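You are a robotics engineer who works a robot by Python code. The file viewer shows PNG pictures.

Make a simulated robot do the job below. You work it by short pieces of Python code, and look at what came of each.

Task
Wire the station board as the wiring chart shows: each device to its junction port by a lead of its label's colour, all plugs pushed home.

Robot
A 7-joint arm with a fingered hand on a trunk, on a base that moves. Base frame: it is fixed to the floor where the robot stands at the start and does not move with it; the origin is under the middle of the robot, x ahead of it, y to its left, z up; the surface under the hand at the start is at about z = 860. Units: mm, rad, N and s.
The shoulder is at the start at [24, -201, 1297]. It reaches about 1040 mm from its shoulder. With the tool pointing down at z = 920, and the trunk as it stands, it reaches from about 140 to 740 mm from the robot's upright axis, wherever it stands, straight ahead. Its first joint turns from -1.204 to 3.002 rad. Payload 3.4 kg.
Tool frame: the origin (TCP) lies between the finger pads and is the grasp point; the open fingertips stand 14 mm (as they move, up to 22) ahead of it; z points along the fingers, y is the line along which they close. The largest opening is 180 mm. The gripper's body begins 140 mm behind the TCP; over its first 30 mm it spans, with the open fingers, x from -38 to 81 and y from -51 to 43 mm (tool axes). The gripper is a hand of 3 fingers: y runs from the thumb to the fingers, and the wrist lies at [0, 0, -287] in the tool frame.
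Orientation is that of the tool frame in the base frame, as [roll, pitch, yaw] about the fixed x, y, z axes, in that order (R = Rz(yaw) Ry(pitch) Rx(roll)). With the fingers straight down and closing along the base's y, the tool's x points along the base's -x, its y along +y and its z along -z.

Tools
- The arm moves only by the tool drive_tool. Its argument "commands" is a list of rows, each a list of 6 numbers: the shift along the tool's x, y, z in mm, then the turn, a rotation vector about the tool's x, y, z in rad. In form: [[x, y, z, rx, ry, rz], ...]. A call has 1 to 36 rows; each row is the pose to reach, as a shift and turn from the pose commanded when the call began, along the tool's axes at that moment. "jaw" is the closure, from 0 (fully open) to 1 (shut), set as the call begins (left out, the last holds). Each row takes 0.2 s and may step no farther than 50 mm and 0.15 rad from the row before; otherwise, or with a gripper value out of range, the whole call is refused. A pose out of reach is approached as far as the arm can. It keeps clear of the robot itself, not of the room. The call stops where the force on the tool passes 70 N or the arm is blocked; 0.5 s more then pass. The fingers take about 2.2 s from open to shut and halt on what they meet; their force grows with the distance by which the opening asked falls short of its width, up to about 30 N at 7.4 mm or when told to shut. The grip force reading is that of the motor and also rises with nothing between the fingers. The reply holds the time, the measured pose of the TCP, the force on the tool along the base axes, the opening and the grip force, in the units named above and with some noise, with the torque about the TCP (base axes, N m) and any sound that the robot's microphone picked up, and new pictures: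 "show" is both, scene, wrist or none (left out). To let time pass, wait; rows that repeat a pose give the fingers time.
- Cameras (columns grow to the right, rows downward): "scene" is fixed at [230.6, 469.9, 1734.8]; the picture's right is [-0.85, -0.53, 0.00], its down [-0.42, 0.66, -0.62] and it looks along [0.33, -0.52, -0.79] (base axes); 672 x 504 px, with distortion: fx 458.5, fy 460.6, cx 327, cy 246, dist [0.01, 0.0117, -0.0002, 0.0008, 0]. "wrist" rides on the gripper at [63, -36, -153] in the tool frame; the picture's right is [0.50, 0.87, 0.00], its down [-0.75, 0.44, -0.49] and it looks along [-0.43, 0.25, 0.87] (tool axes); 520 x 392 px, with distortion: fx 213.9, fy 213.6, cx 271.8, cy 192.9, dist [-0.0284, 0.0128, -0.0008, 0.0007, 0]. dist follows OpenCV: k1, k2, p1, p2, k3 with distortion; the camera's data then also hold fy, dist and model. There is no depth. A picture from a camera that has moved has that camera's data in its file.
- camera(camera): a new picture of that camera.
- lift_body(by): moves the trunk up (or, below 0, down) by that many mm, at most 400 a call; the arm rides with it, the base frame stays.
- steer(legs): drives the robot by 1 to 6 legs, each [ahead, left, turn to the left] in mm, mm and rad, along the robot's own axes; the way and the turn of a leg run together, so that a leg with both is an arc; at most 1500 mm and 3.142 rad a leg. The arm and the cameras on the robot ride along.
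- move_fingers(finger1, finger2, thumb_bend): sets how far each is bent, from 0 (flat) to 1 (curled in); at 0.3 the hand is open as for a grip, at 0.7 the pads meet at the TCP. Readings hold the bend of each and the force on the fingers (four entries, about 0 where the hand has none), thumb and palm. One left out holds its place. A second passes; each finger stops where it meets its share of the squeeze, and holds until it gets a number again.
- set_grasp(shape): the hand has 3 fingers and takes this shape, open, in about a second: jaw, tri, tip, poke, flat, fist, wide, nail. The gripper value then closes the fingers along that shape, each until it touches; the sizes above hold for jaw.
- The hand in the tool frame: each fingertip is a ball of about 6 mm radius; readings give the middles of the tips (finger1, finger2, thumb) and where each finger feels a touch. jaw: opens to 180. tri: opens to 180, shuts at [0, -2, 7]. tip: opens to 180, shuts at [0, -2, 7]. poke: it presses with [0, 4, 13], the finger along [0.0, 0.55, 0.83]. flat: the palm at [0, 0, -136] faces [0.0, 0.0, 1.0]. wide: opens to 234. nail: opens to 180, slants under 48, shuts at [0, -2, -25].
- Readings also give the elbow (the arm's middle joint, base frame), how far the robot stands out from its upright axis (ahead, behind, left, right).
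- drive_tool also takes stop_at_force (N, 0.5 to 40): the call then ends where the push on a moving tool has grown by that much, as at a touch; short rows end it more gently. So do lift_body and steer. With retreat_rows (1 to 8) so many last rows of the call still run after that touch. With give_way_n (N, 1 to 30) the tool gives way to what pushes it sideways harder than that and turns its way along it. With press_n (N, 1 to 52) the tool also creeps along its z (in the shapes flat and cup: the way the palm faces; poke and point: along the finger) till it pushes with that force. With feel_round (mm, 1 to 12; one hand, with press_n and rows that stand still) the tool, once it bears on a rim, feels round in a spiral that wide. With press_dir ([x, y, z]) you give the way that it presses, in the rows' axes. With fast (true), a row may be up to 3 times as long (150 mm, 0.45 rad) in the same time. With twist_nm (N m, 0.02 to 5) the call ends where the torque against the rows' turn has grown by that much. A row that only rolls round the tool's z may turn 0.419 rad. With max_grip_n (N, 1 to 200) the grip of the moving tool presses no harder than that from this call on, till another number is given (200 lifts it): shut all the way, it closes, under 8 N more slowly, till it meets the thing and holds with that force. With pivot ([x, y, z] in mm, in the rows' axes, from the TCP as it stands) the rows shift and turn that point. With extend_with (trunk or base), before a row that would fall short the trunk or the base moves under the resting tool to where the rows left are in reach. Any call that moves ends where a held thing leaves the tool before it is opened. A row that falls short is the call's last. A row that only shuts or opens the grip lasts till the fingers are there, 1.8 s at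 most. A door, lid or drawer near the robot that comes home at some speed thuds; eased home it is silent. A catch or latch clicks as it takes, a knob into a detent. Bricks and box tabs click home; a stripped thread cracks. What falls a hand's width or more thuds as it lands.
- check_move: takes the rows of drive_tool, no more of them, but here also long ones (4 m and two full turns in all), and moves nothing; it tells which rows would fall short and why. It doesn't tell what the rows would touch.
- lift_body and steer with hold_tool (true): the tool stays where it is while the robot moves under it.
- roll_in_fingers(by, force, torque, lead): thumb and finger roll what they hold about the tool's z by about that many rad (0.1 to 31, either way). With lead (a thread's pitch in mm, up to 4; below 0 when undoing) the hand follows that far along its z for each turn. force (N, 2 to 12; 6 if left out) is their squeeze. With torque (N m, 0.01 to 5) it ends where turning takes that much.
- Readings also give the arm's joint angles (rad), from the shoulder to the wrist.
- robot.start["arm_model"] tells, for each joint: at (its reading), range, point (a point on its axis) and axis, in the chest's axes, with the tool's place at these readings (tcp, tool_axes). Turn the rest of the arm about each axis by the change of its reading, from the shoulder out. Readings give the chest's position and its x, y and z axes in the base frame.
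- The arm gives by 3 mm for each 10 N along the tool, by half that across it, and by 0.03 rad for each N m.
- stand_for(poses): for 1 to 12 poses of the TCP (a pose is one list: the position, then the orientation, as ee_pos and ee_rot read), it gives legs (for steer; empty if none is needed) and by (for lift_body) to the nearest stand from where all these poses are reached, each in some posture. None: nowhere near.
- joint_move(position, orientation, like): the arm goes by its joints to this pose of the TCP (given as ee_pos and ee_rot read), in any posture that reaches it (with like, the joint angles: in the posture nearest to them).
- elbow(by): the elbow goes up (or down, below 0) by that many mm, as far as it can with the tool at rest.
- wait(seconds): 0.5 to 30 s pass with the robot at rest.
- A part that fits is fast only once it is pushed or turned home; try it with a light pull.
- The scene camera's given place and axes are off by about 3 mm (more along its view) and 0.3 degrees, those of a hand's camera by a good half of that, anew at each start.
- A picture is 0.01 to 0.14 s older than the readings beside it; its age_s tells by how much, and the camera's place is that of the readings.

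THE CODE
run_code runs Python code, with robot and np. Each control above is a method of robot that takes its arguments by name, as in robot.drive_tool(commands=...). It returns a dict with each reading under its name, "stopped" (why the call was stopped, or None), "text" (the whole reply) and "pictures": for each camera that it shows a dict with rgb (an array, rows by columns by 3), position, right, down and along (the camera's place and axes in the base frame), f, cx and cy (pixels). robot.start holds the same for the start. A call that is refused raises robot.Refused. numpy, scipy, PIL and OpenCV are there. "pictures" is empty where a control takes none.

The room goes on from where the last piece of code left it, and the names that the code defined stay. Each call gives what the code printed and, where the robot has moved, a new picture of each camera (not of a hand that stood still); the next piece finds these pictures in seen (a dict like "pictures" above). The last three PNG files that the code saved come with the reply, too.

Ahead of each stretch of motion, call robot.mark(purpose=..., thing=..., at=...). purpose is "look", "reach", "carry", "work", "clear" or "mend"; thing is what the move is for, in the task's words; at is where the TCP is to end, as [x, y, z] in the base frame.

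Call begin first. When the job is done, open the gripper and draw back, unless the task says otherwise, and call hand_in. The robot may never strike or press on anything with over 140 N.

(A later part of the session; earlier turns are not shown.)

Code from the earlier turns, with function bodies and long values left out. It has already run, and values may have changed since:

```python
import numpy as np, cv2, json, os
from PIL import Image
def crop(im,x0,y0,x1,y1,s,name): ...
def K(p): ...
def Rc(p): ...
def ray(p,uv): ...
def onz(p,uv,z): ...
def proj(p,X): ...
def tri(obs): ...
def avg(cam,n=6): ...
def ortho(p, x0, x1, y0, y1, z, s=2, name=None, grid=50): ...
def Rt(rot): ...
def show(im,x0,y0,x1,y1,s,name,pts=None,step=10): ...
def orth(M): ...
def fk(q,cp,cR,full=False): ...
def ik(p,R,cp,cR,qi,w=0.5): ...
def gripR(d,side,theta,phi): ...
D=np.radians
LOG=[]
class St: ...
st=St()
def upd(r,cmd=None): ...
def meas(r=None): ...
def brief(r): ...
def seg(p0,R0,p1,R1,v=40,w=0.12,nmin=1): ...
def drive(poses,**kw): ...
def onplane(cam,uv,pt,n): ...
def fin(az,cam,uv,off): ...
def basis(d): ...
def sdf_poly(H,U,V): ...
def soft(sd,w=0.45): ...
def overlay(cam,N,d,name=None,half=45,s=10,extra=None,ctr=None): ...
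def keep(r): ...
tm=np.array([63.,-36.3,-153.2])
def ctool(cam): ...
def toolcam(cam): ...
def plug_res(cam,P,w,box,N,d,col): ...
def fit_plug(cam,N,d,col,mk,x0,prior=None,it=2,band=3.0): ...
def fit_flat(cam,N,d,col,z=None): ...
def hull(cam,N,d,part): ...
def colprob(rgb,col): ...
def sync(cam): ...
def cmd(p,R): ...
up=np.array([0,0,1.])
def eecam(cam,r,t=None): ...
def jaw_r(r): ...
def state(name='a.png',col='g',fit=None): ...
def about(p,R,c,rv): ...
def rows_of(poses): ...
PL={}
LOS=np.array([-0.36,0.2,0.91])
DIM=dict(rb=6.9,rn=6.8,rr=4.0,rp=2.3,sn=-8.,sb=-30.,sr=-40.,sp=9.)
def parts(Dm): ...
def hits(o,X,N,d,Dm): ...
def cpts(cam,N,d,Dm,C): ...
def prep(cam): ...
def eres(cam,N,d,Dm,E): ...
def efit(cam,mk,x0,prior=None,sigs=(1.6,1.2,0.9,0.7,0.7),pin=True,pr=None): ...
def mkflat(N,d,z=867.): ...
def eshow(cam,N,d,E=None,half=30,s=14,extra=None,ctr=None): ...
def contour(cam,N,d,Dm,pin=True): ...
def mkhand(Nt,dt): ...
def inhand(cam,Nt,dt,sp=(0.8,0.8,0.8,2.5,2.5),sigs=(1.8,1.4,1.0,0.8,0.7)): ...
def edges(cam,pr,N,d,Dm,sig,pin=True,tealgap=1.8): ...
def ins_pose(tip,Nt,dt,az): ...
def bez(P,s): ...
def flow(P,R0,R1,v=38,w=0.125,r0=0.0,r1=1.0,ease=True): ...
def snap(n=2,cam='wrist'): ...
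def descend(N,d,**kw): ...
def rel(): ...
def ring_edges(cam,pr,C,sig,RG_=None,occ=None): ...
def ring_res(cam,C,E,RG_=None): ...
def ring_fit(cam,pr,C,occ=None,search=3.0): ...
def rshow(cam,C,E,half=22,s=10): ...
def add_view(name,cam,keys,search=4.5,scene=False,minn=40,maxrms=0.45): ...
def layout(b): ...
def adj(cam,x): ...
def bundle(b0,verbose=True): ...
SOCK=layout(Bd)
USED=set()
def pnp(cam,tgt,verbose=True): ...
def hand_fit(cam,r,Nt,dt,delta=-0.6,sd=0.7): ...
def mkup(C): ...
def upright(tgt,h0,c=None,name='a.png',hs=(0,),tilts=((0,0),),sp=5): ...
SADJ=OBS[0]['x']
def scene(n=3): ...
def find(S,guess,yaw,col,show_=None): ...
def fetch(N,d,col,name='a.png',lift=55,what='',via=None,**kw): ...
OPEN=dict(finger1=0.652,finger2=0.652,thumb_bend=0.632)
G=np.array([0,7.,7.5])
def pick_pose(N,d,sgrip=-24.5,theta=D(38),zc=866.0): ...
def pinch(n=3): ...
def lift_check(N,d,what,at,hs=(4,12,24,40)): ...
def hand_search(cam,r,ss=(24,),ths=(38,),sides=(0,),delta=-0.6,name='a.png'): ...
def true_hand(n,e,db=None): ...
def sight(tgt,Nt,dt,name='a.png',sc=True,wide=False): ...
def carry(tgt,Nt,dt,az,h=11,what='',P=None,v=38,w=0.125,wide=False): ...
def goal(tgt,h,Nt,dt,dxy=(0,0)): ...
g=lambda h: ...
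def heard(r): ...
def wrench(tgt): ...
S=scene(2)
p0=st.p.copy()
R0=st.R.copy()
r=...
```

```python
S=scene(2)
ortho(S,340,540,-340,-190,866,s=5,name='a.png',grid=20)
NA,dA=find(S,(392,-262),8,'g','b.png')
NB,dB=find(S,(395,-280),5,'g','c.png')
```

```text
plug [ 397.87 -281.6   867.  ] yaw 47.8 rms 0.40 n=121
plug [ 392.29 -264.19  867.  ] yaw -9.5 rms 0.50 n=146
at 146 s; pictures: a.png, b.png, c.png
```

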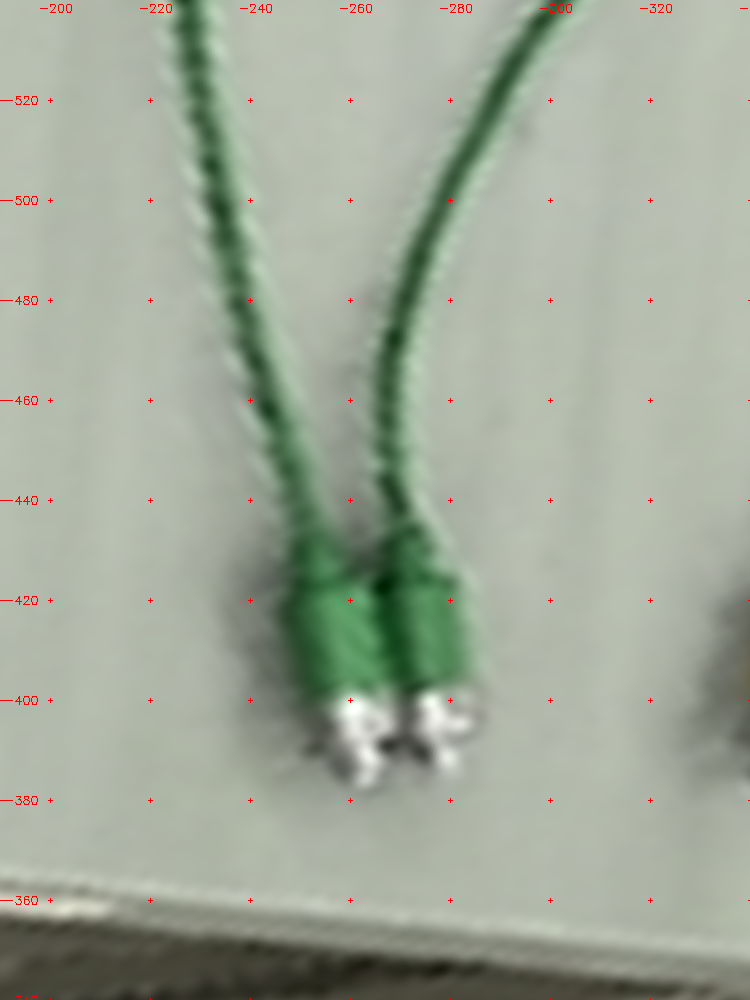

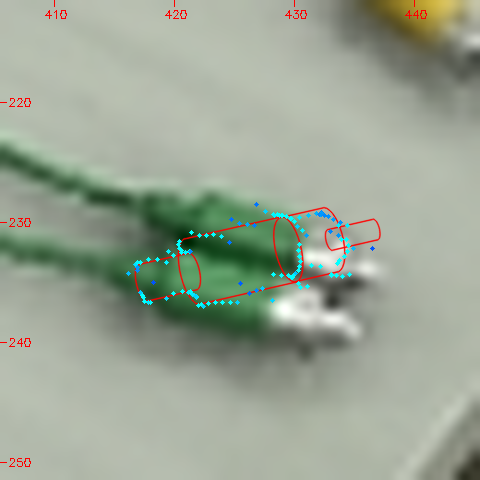

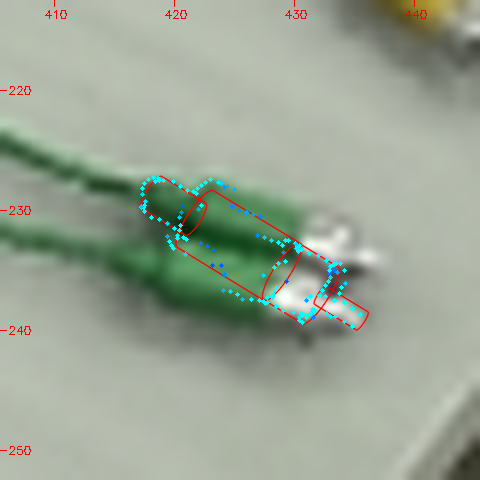

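```python
def release(what,f=0.652):
    p,R=meas();robot.mark(purpose='clear',thing=what,at=[float(v) for v in p-R[:,2]*40])
    r=keep(robot.move_fingers(finger1=f,finger2=f,thumb_bend=0.632));print('open',r['fingertips'],r['finger forces'])
dB=-np.array([np.cos(D(10)),np.sin(D(10)),0]);NB=np.array([393,-278,867.])
dA=-np.array([np.cos(D(13)),np.sin(D(13)),0]);NA=np.array([392,-260.5,867.])
release('yellow lead plug in X1',0.662)
st.p,st.R=meas()
pp,Rp=pick_pose(NB,dB,sgrip=-37.5);pre=pp-Rp@LOS*26+up*4
P=[st.p,st.p-st.R[:,2]*90+up*10,pre+[70,0,90],pre]
ps=flow(P,st.R,Rp,v=42,w=0.135,r0=0.15)
t=robot.check_move(commands=rows_of(ps+[(pp,Rp)]))['text'];print(t,len(ps))
if 'every row is in reach' in t:
    robot.mark(purpose='reach',thing='green lead plug',at=[float(v) for v in pp])
    r=drive(ps,show='both');brief(r)
    c=eecam(r['pictures']['wrist'],r);st.cam=c
    (n,e),x,E,rms=efit(c,mkflat(NB,dB),[0,0,0],sigs=(1.6,1.2,0.8,0.7));print('B',n,np.degrees(np.arctan2(-e[1],-e[0])),rms)
    (n2,e2),x,E2,rms=efit(c,mkflat(NA,dA),[0,0,0],sigs=(1.6,1.2,0.8,0.7));print('A',n2,np.degrees(np.arctan2(-e2[1],-e2[0])),rms)
    Image.fromarray(np.hstack([eshow(c,n,e,E,half=34,s=11),eshow(c,n2,e2,E2,half=34,s=11)])).save('a.png')
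    S=adj(r['pictures']['scene'],SADJ);ortho(S,560,960,-520,220,897,s=2,name='b.png')
```

```text
open [[13.3, 8.4, 6.2], [-13.4, 7.4, 6.7], [0.6, -21.6, 6.1]] [0.1, 0.1, 0.0, 0.0, 0.1, 0.1]
every row is in reach
fingertips at the last pose, as now bent (base frame): [[428.0, -259.0, 865.0], [433.0, -285.0, 866.0], [412.0, -275.0, 889.0]] 15
t 151.5 stop None pos [445.1, -259.0, 900.6] rot [-2.232, 0.0, 1.742] F [0.0, 0.1, 0.3] M [0.02, -0.01, -0.01] open 16.9 gf 0.1 
   ff [0.1, 0.0, 0.0, 0.0, 0.0, 0.0] tips [[13.3, 8.4, 6.2], [-13.4, 7.4, 6.7], [0.6, -21.6, 6.1]] bend [0.66, 0.66, 0.63] q [1.426, 0.904, -1.969, 1.525, -1.264, 1.866, -2.697]
   extra {"joints allow a turn about the tool's z of": [5.76, -0.175]}
B [ 391.84 -277.    867.  ] 7.305632528521668 0.32112843720274725
A [ 390.99 -261.47  867.  ] 9.864244184014394 0.34621990889710064
at 152 s; pictures: scene, wrist, a.png, b.png
```

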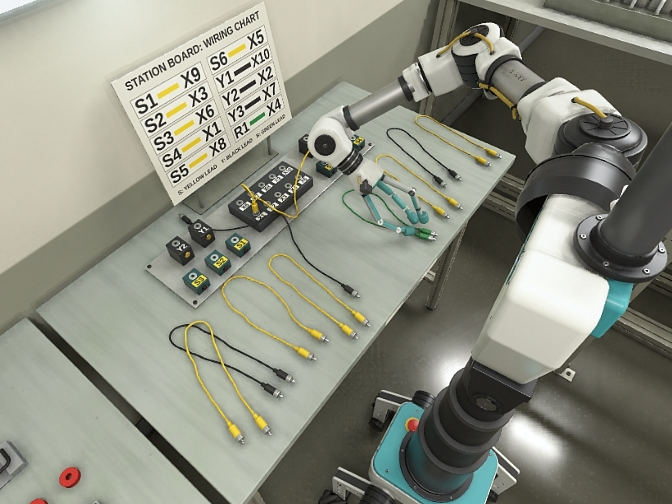

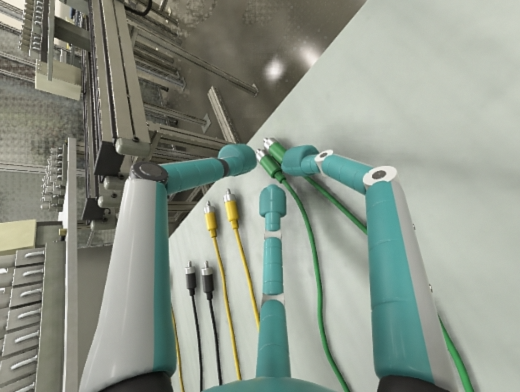

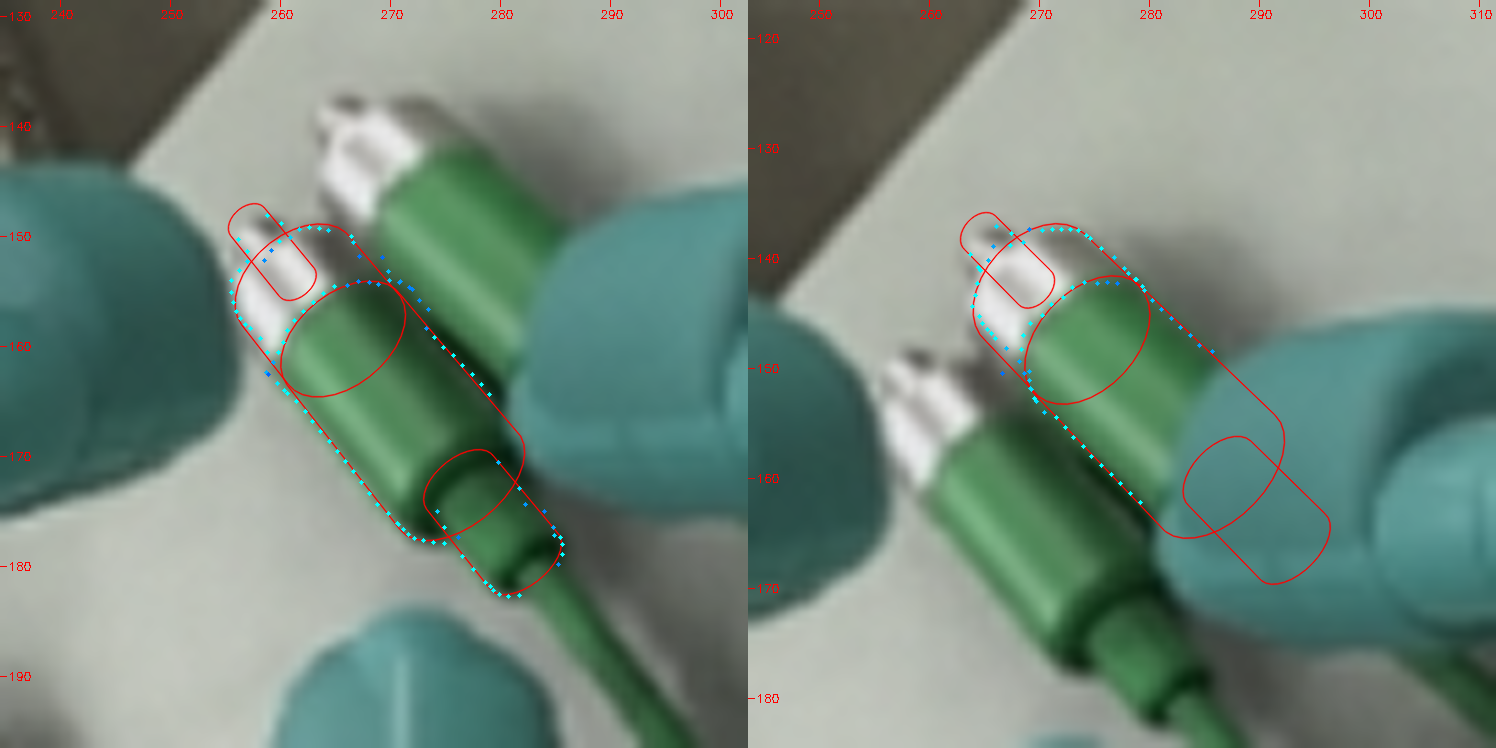

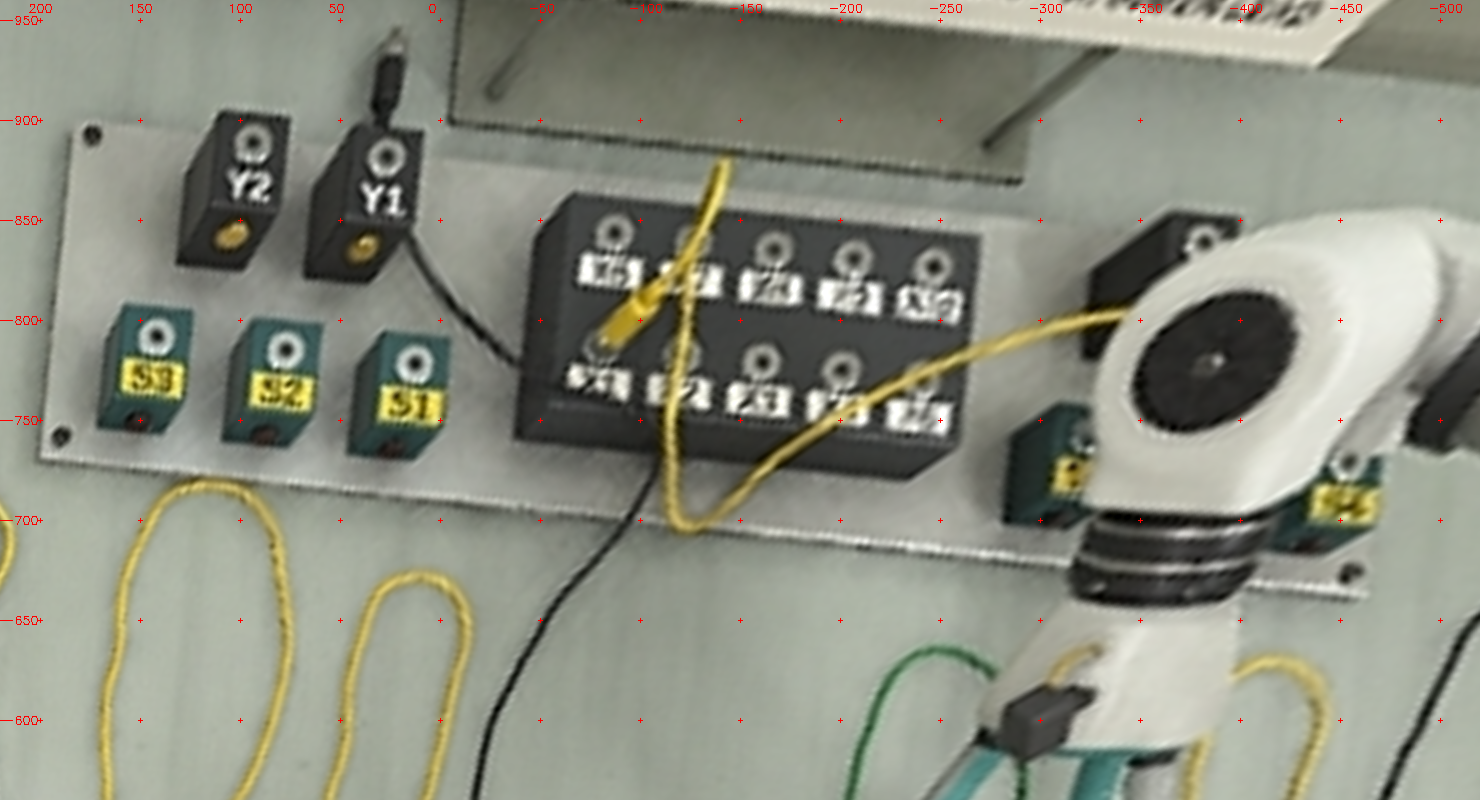

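```python
N,d=n.copy(),e.copy()
lft=np.cross(up,-d)
st.p,st.R=meas()
pp,Rp=pick_pose(N,d,sgrip=-37.7,zc=866.7)
p1=pp-d*8-lft*4.3
ps=[(p1+up*16+(st.p-p1)*[.3,.3,0],Rp),(p1+up*8,Rp),(p1+up*3,Rp),(p1+up*1.5,Rp),(pp-d*5.5-lft*1.5+up*1.2,Rp),(pp-d*2.5+lft*0.5+up*1.0,Rp),(pp,Rp)]
r=drive(ps,show='wrist');brief(r)
c=eecam(r['pictures']['wrist'],r);st.cam=c
(n,e),x,E,rms=efit(c,mkflat(N,d),[0,0,0],sigs=(1.6,1.2,0.8,0.7));print('B',n,np.degrees(np.arctan2(-e[1],-e[0])),rms,n-N)
N,d=n,e;rel()
Image.fromarray(eshow(c,n,e,E,half=40,s=10)).save('a.png')
```

```text
t 156.4 stop None pos [430.7, -272.3, 876.0] rot [-2.236, -0.002, 1.696] F [-0.2, -0.1, 4.2] M [-0.02, 0.0, -0.06] open 15.6 gf 1.7 
   ff [0.1, 2.9, 0.0, 0.0, 0.0, 0.1] tips [[12.6, 5.9, 6.6], [-12.1, 6.7, 6.8], [0.6, -21.6, 6.1]] bend [0.67, 0.67, 0.63] q [1.381, 0.944, -1.972, 1.515, -1.279, 1.82, -2.707]
   extra {'touch': [None, [-10.7, 9.7, 13.5], None], "joints allow a turn about the tool's z of": [5.76, -0.175]}
B [ 391.48 -278.1   867.  ] 7.3559579068873076 0.2725242905046302 [-0.36 -1.1   0.  ]
tips in plug frame [[-38.1, 13.4, 0.3], [-38.4, -11.3, -0.5], [-21.5, 1.4, 22.2]]
at 157 s; pictures: scene, wrist, a.png
```

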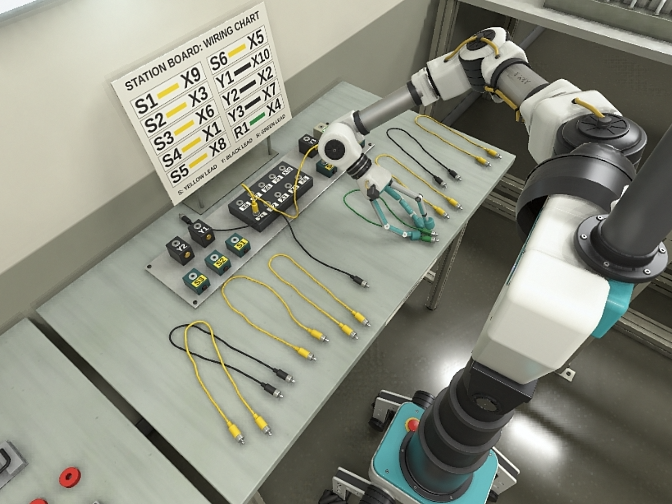

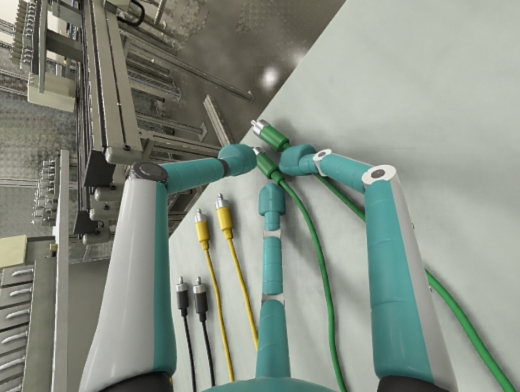

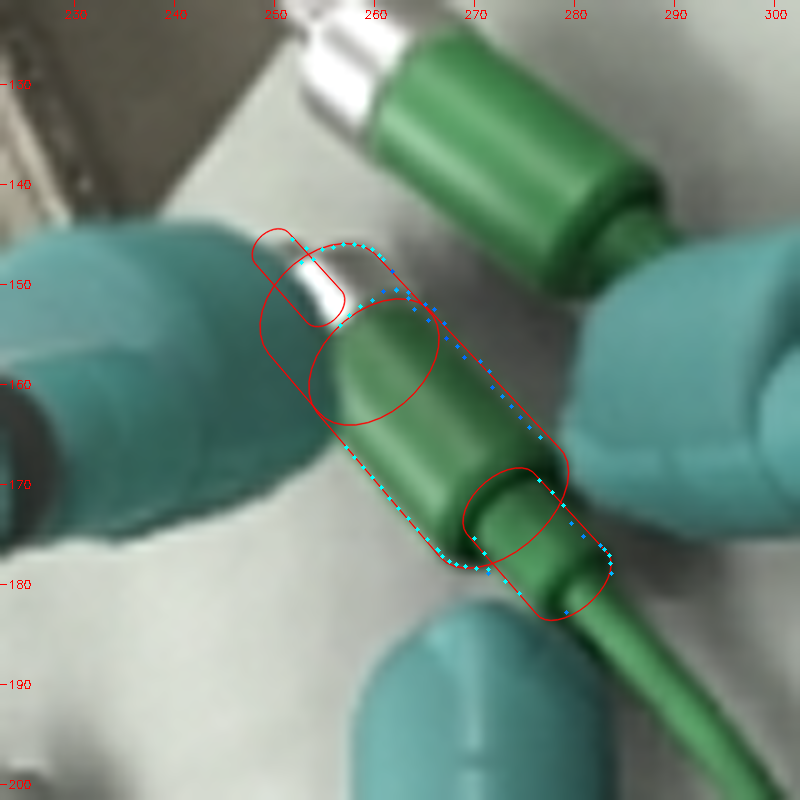

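```python
r=drive([(st.p+up*2.0-lft*1.0+d*0.7,st.R)]);brief(r)
ok=pinch();rel()
if ok:
    Nt,dt=lift_check(N,d,'green lead plug to R1',SOCK['R1']+up*45)
```

```text
t 160.0 stop None pos [430.7, -273.0, 877.6] rot [-2.236, -0.002, 1.696] F [-0.4, 1.3, 3.0] M [0.0, -0.04, 0.0] open 16.1 gf 1.2 
   ff [0.0, 2.8, 0.0, 0.0, 0.0, 0.1] tips [[13.2, 7.0, 5.3], [-12.2, 8.2, 7.2], [0.6, -21.6, 6.1]] bend [0.66, 0.66, 0.63] q [1.382, 0.949, -1.97, 1.52, -1.279, 1.822, -2.709]
   extra {'touch': [None, [-11.9, 10.1, 14.2], None], "joints allow a turn about the tool's z of": [5.76, -0.175]}
  pinch 161.5 [2.4, 3.0] [[3.4, 1.6, 5.5], [-12.0, 6.5, 8.5]] [[-0.3, 3.7, 8.5], [-7.8, 7.7, 10.0], None] Fz 0.59
  pinch 162.6 [3.3, 3.3] [[4.9, 3.3, 6.1], [-11.2, 3.9, 7.4]] [[1.5, 4.6, 8.0], [-6.7, 4.4, 8.0], None] Fz -0.11
tips in plug frame [[-35.5, 4.6, 4.1], [-34.8, -11.5, 2.9], [-20.2, 0.3, 23.7]]
t 164.1 stop None pos [428.7, -272.1, 917.9] rot [-2.239, 0.0, 1.697] F [-0.7, -0.2, -0.2] M [-0.04, 0.0, 0.0] open 10.2 gf 2.7 
   ff [3.3, 3.2, 0.0, 0.1, 0.2, 0.0] tips [[4.4, 3.0, 5.8], [-11.2, 3.9, 7.4], [0.6, -21.6, 6.1]] bend [0.7, 0.68, 0.63] q [1.464, 0.984, -1.981, 1.592, -1.243, 1.871, -2.669]
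   extra {'touch': [[1.4, 4.7, 8.5], [-7.2, 5.5, 8.1], None], "joints allow a turn about the tool's z of": [5.76, -0.349]}
in hand: N [ -2.67 -14.85  36.68] theta 31.9 side -4.0 tip [ -3.38 -20.12  45.15] off-pinch x 3.2 n 0.3 s -35.1 rms 0.53 n=43
at 164 s; pictures: scene, wrist, a.png
```

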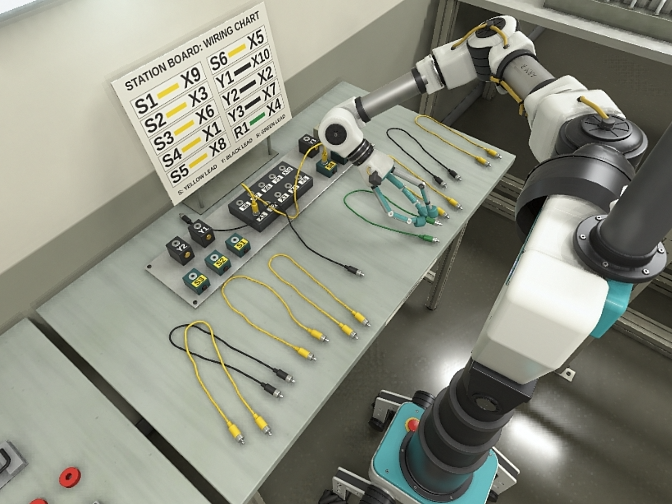

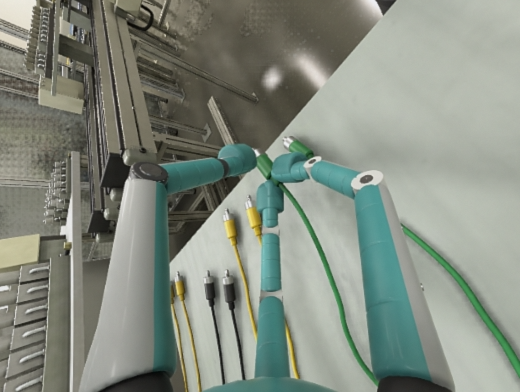

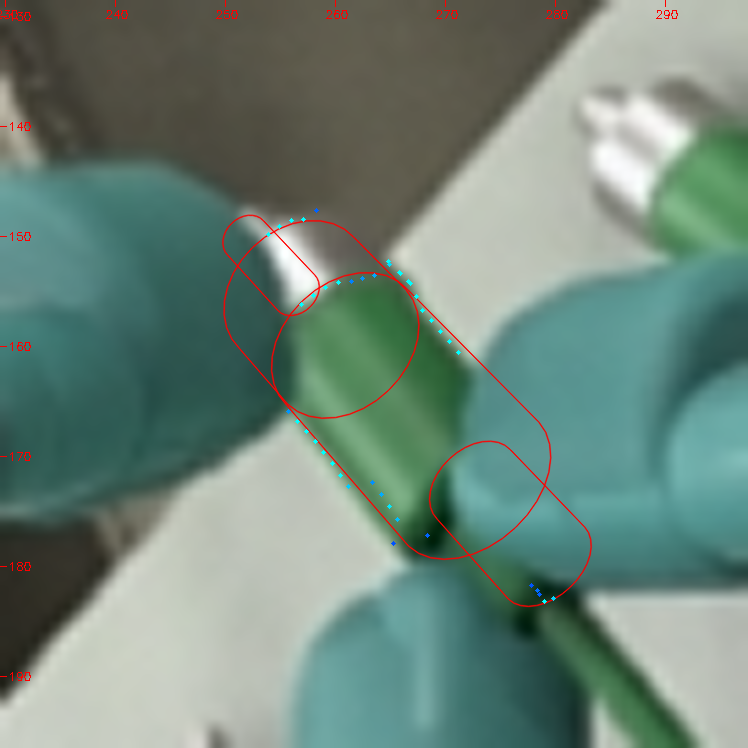

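```python
c=eecam(st.r['pictures']['wrist'],st.r)
Nt,dt,E=hand_search(c,st.r,ss=(35,),ths=(28,38,48),sides=(-8,0,8,16))
S=adj(seen['scene'],SADJ);ortho(S,330,560,-380,-150,866,s=4,name='b.png',grid=20)
```

```text
score 30 N [ -2.13 -14.6   38.18] theta 32.3 side 0.8 tip [ -1.99 -19.95  46.63] off x 0.8 n 1.6 s -36.4 rms 0.27 n=46
score 30 N [ -1.99 -14.66  37.78] theta 32.5 side 0.9 tip [ -1.84 -20.03  46.22] off x 0.8 n 1.5 s -36.1 rms 0.28 n=45
score 30 N [ -2.02 -14.7   37.94] theta 32.8 side 1.1 tip [ -1.82 -20.11  46.35] off x 0.7 n 1.7 s -36.2 rms 0.28 n=45
at 164 s; pictures: a.png, b.png
```

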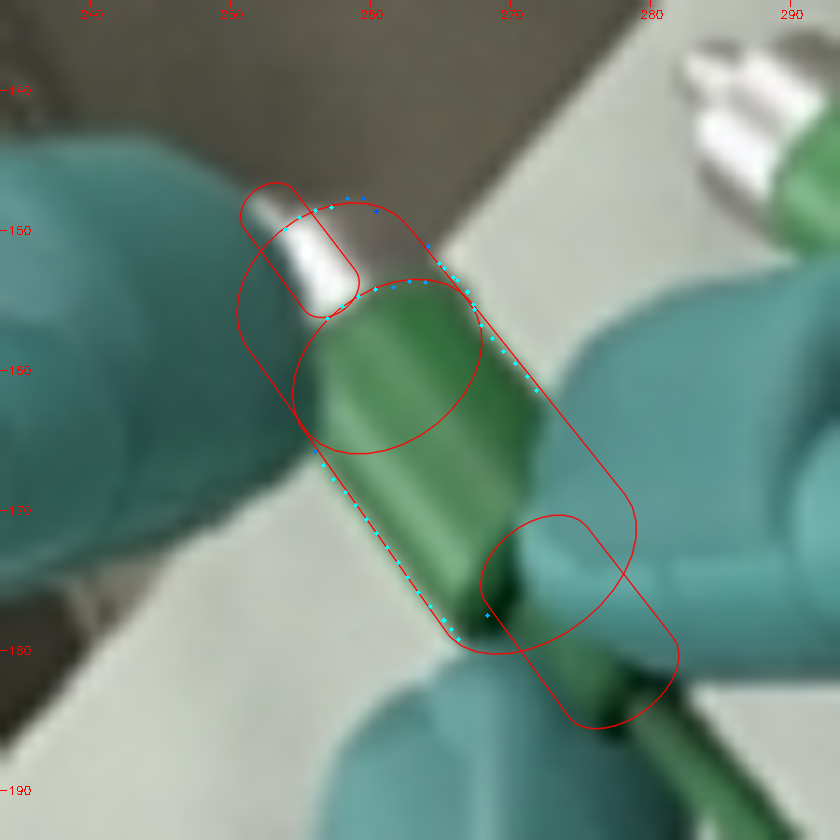

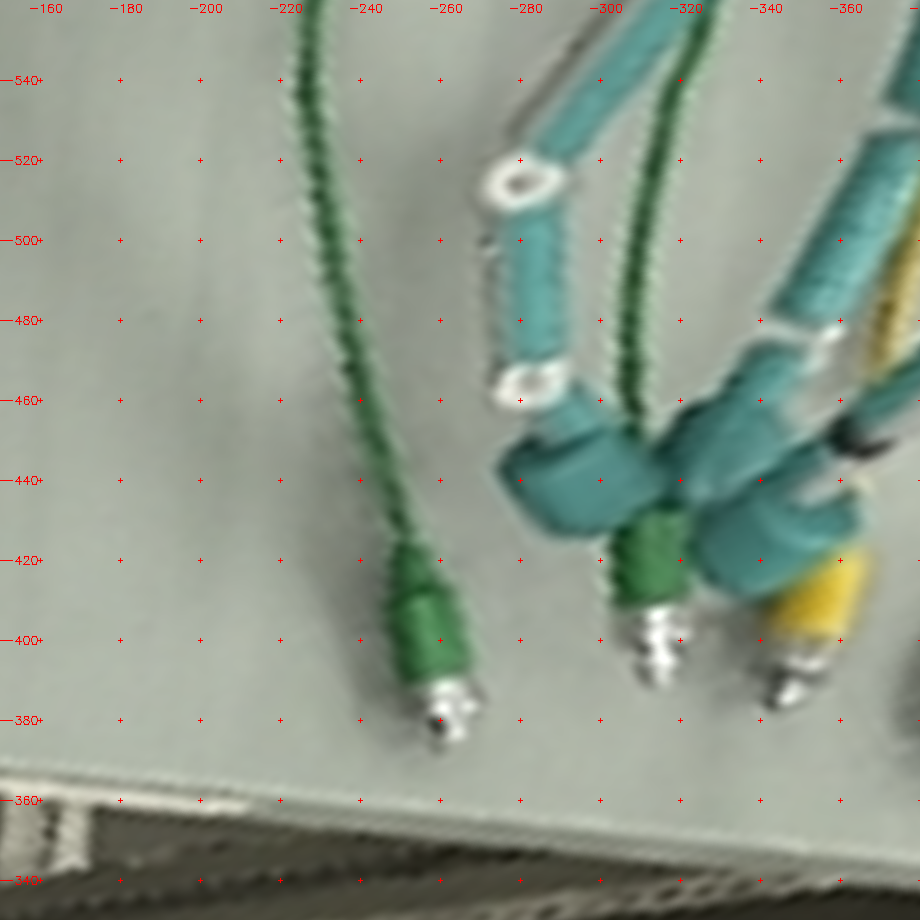

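```python
pinch(1)
Nt,dt=carry('R1',Nt,dt,0.0,h=12,what='green lead plug to R1',wide=True)
```

```text
pinch 167.9 [0.0, 0.1] [[5.0, 0.0, 5.1], [-5.0, 3.9, 6.2]] None Fz 0.01
t 171.6 stop None pos [814.1, -430.8, 975.4] rot [2.574, 0.013, 1.6] F [-0.4, -0.4, 0.3] M [0.02, 0.0, 0.0] open 7.9 gf 0.0 
   ff [0.0, 0.0, 0.1, 0.0, 0.0, 0.1] tips [[5.4, 1.3, 6.6], [-6.4, 3.3, 5.9], [0.6, -21.6, 6.1]] bend [0.71, 0.7, 0.63] q [1.569, 1.281, -1.717, 1.435, -1.663, 0.848, -2.974]
   extra {"joints allow a turn about the tool's z of": [5.934, 0.0]}
NOT HELD?
at 172 s; pictures: scene, wrist
```

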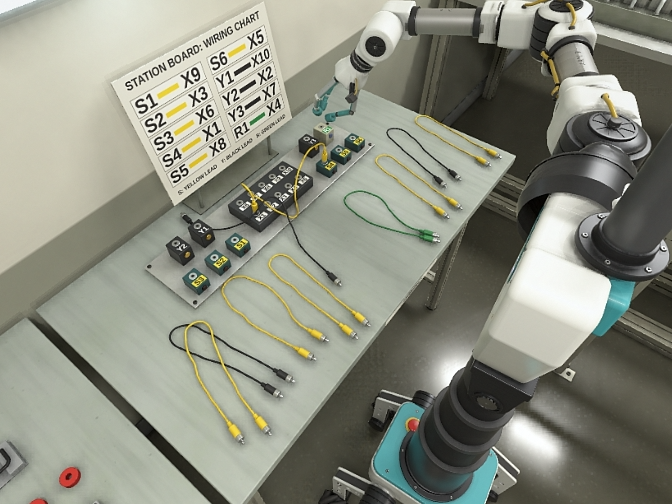

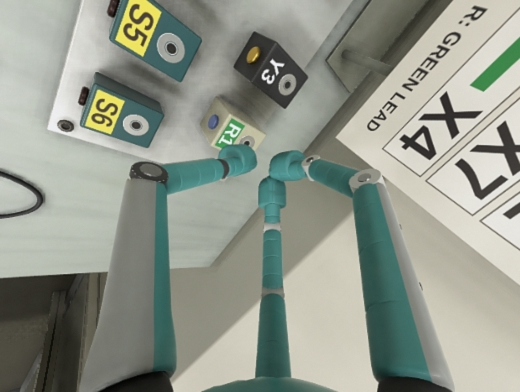

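```python
cw=snap(3);S=scene(3)
c,o,EE=pnp(cw,'Y3')
a=ortho(c,770,860,-480,-330,911,s=6,grid=10);b=ortho(S,770,860,-480,-330,911,s=6,grid=10)
Image.fromarray(np.vstack([a,b])).save('a.png')
ortho(S,330,700,-420,80,866,s=2.6,name='b.png',grid=20)
print(st.r['time'])
```

```text
pnp [-0.77  1.5  -0.8   1.84  2.2  -1.66] {'S5': 0.11, 'S6': 0.06, 'Y3': 0.02} TCP shift [-1.11  1.51 -1.16]
171.6
at 176 s; pictures: a.png, b.png
```

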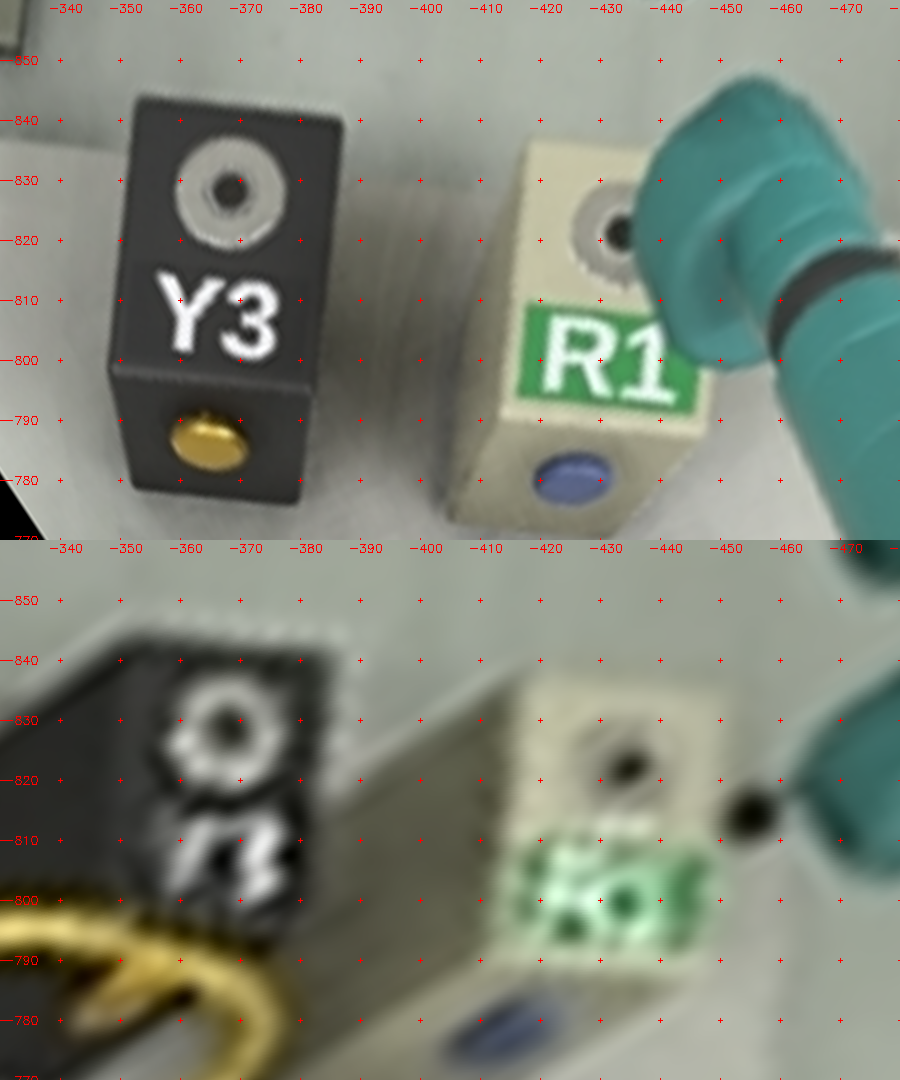

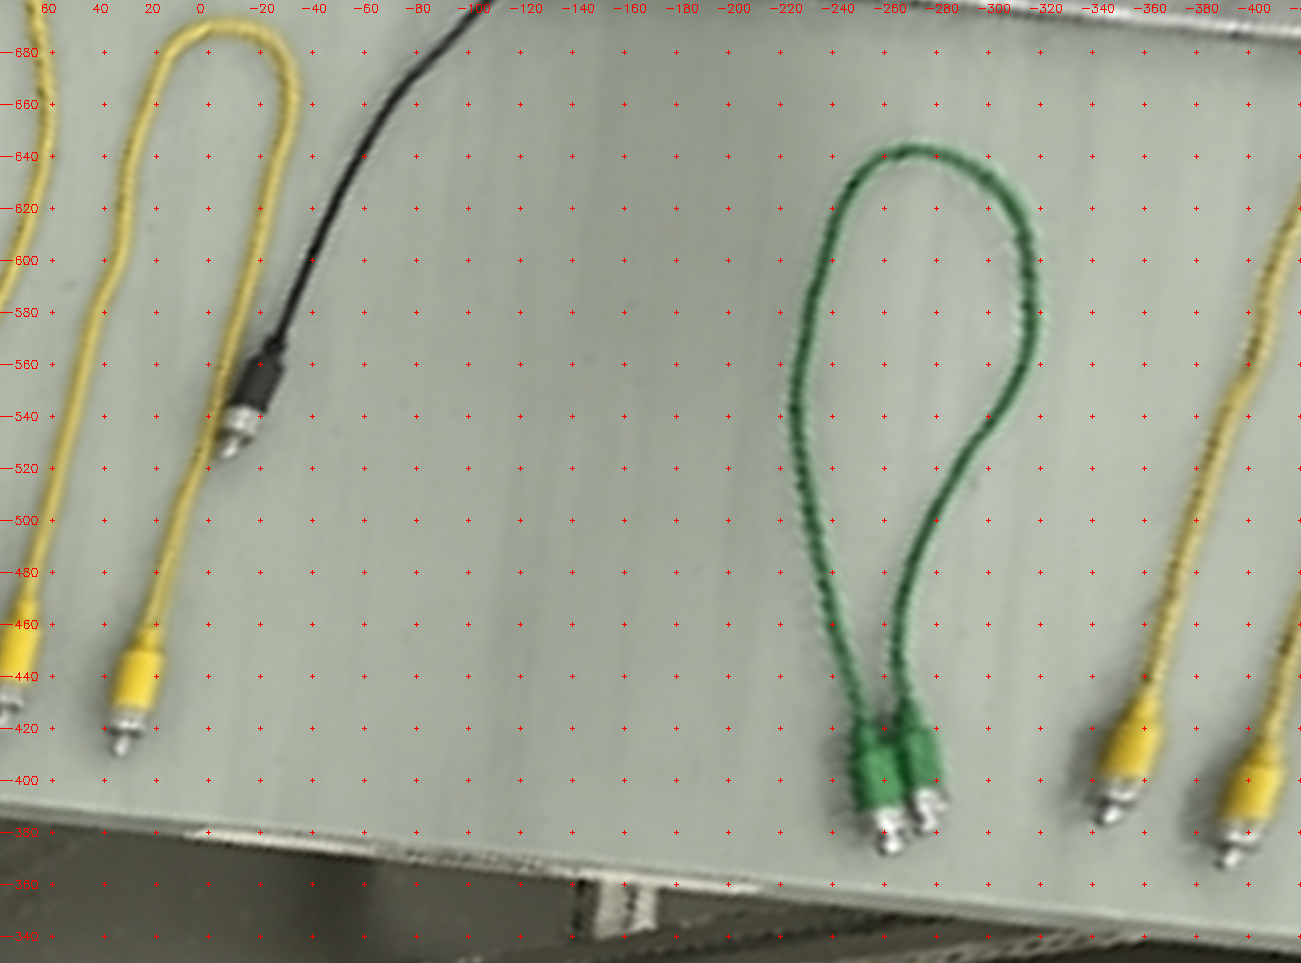

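```python
SOCK['R1']=np.array([821.2,-433.7,910.9])
ortho(S,480,1080,-200,200,866,s=2,name='a.png',grid=20)
show(S['rgb'],140,170,300,290,7,'b.png')
show(seen['scene']['rgb'],140,170,380,320,5,'c.png');0
```

```text
at 176 s; pictures: a.png, b.png, c.png
```

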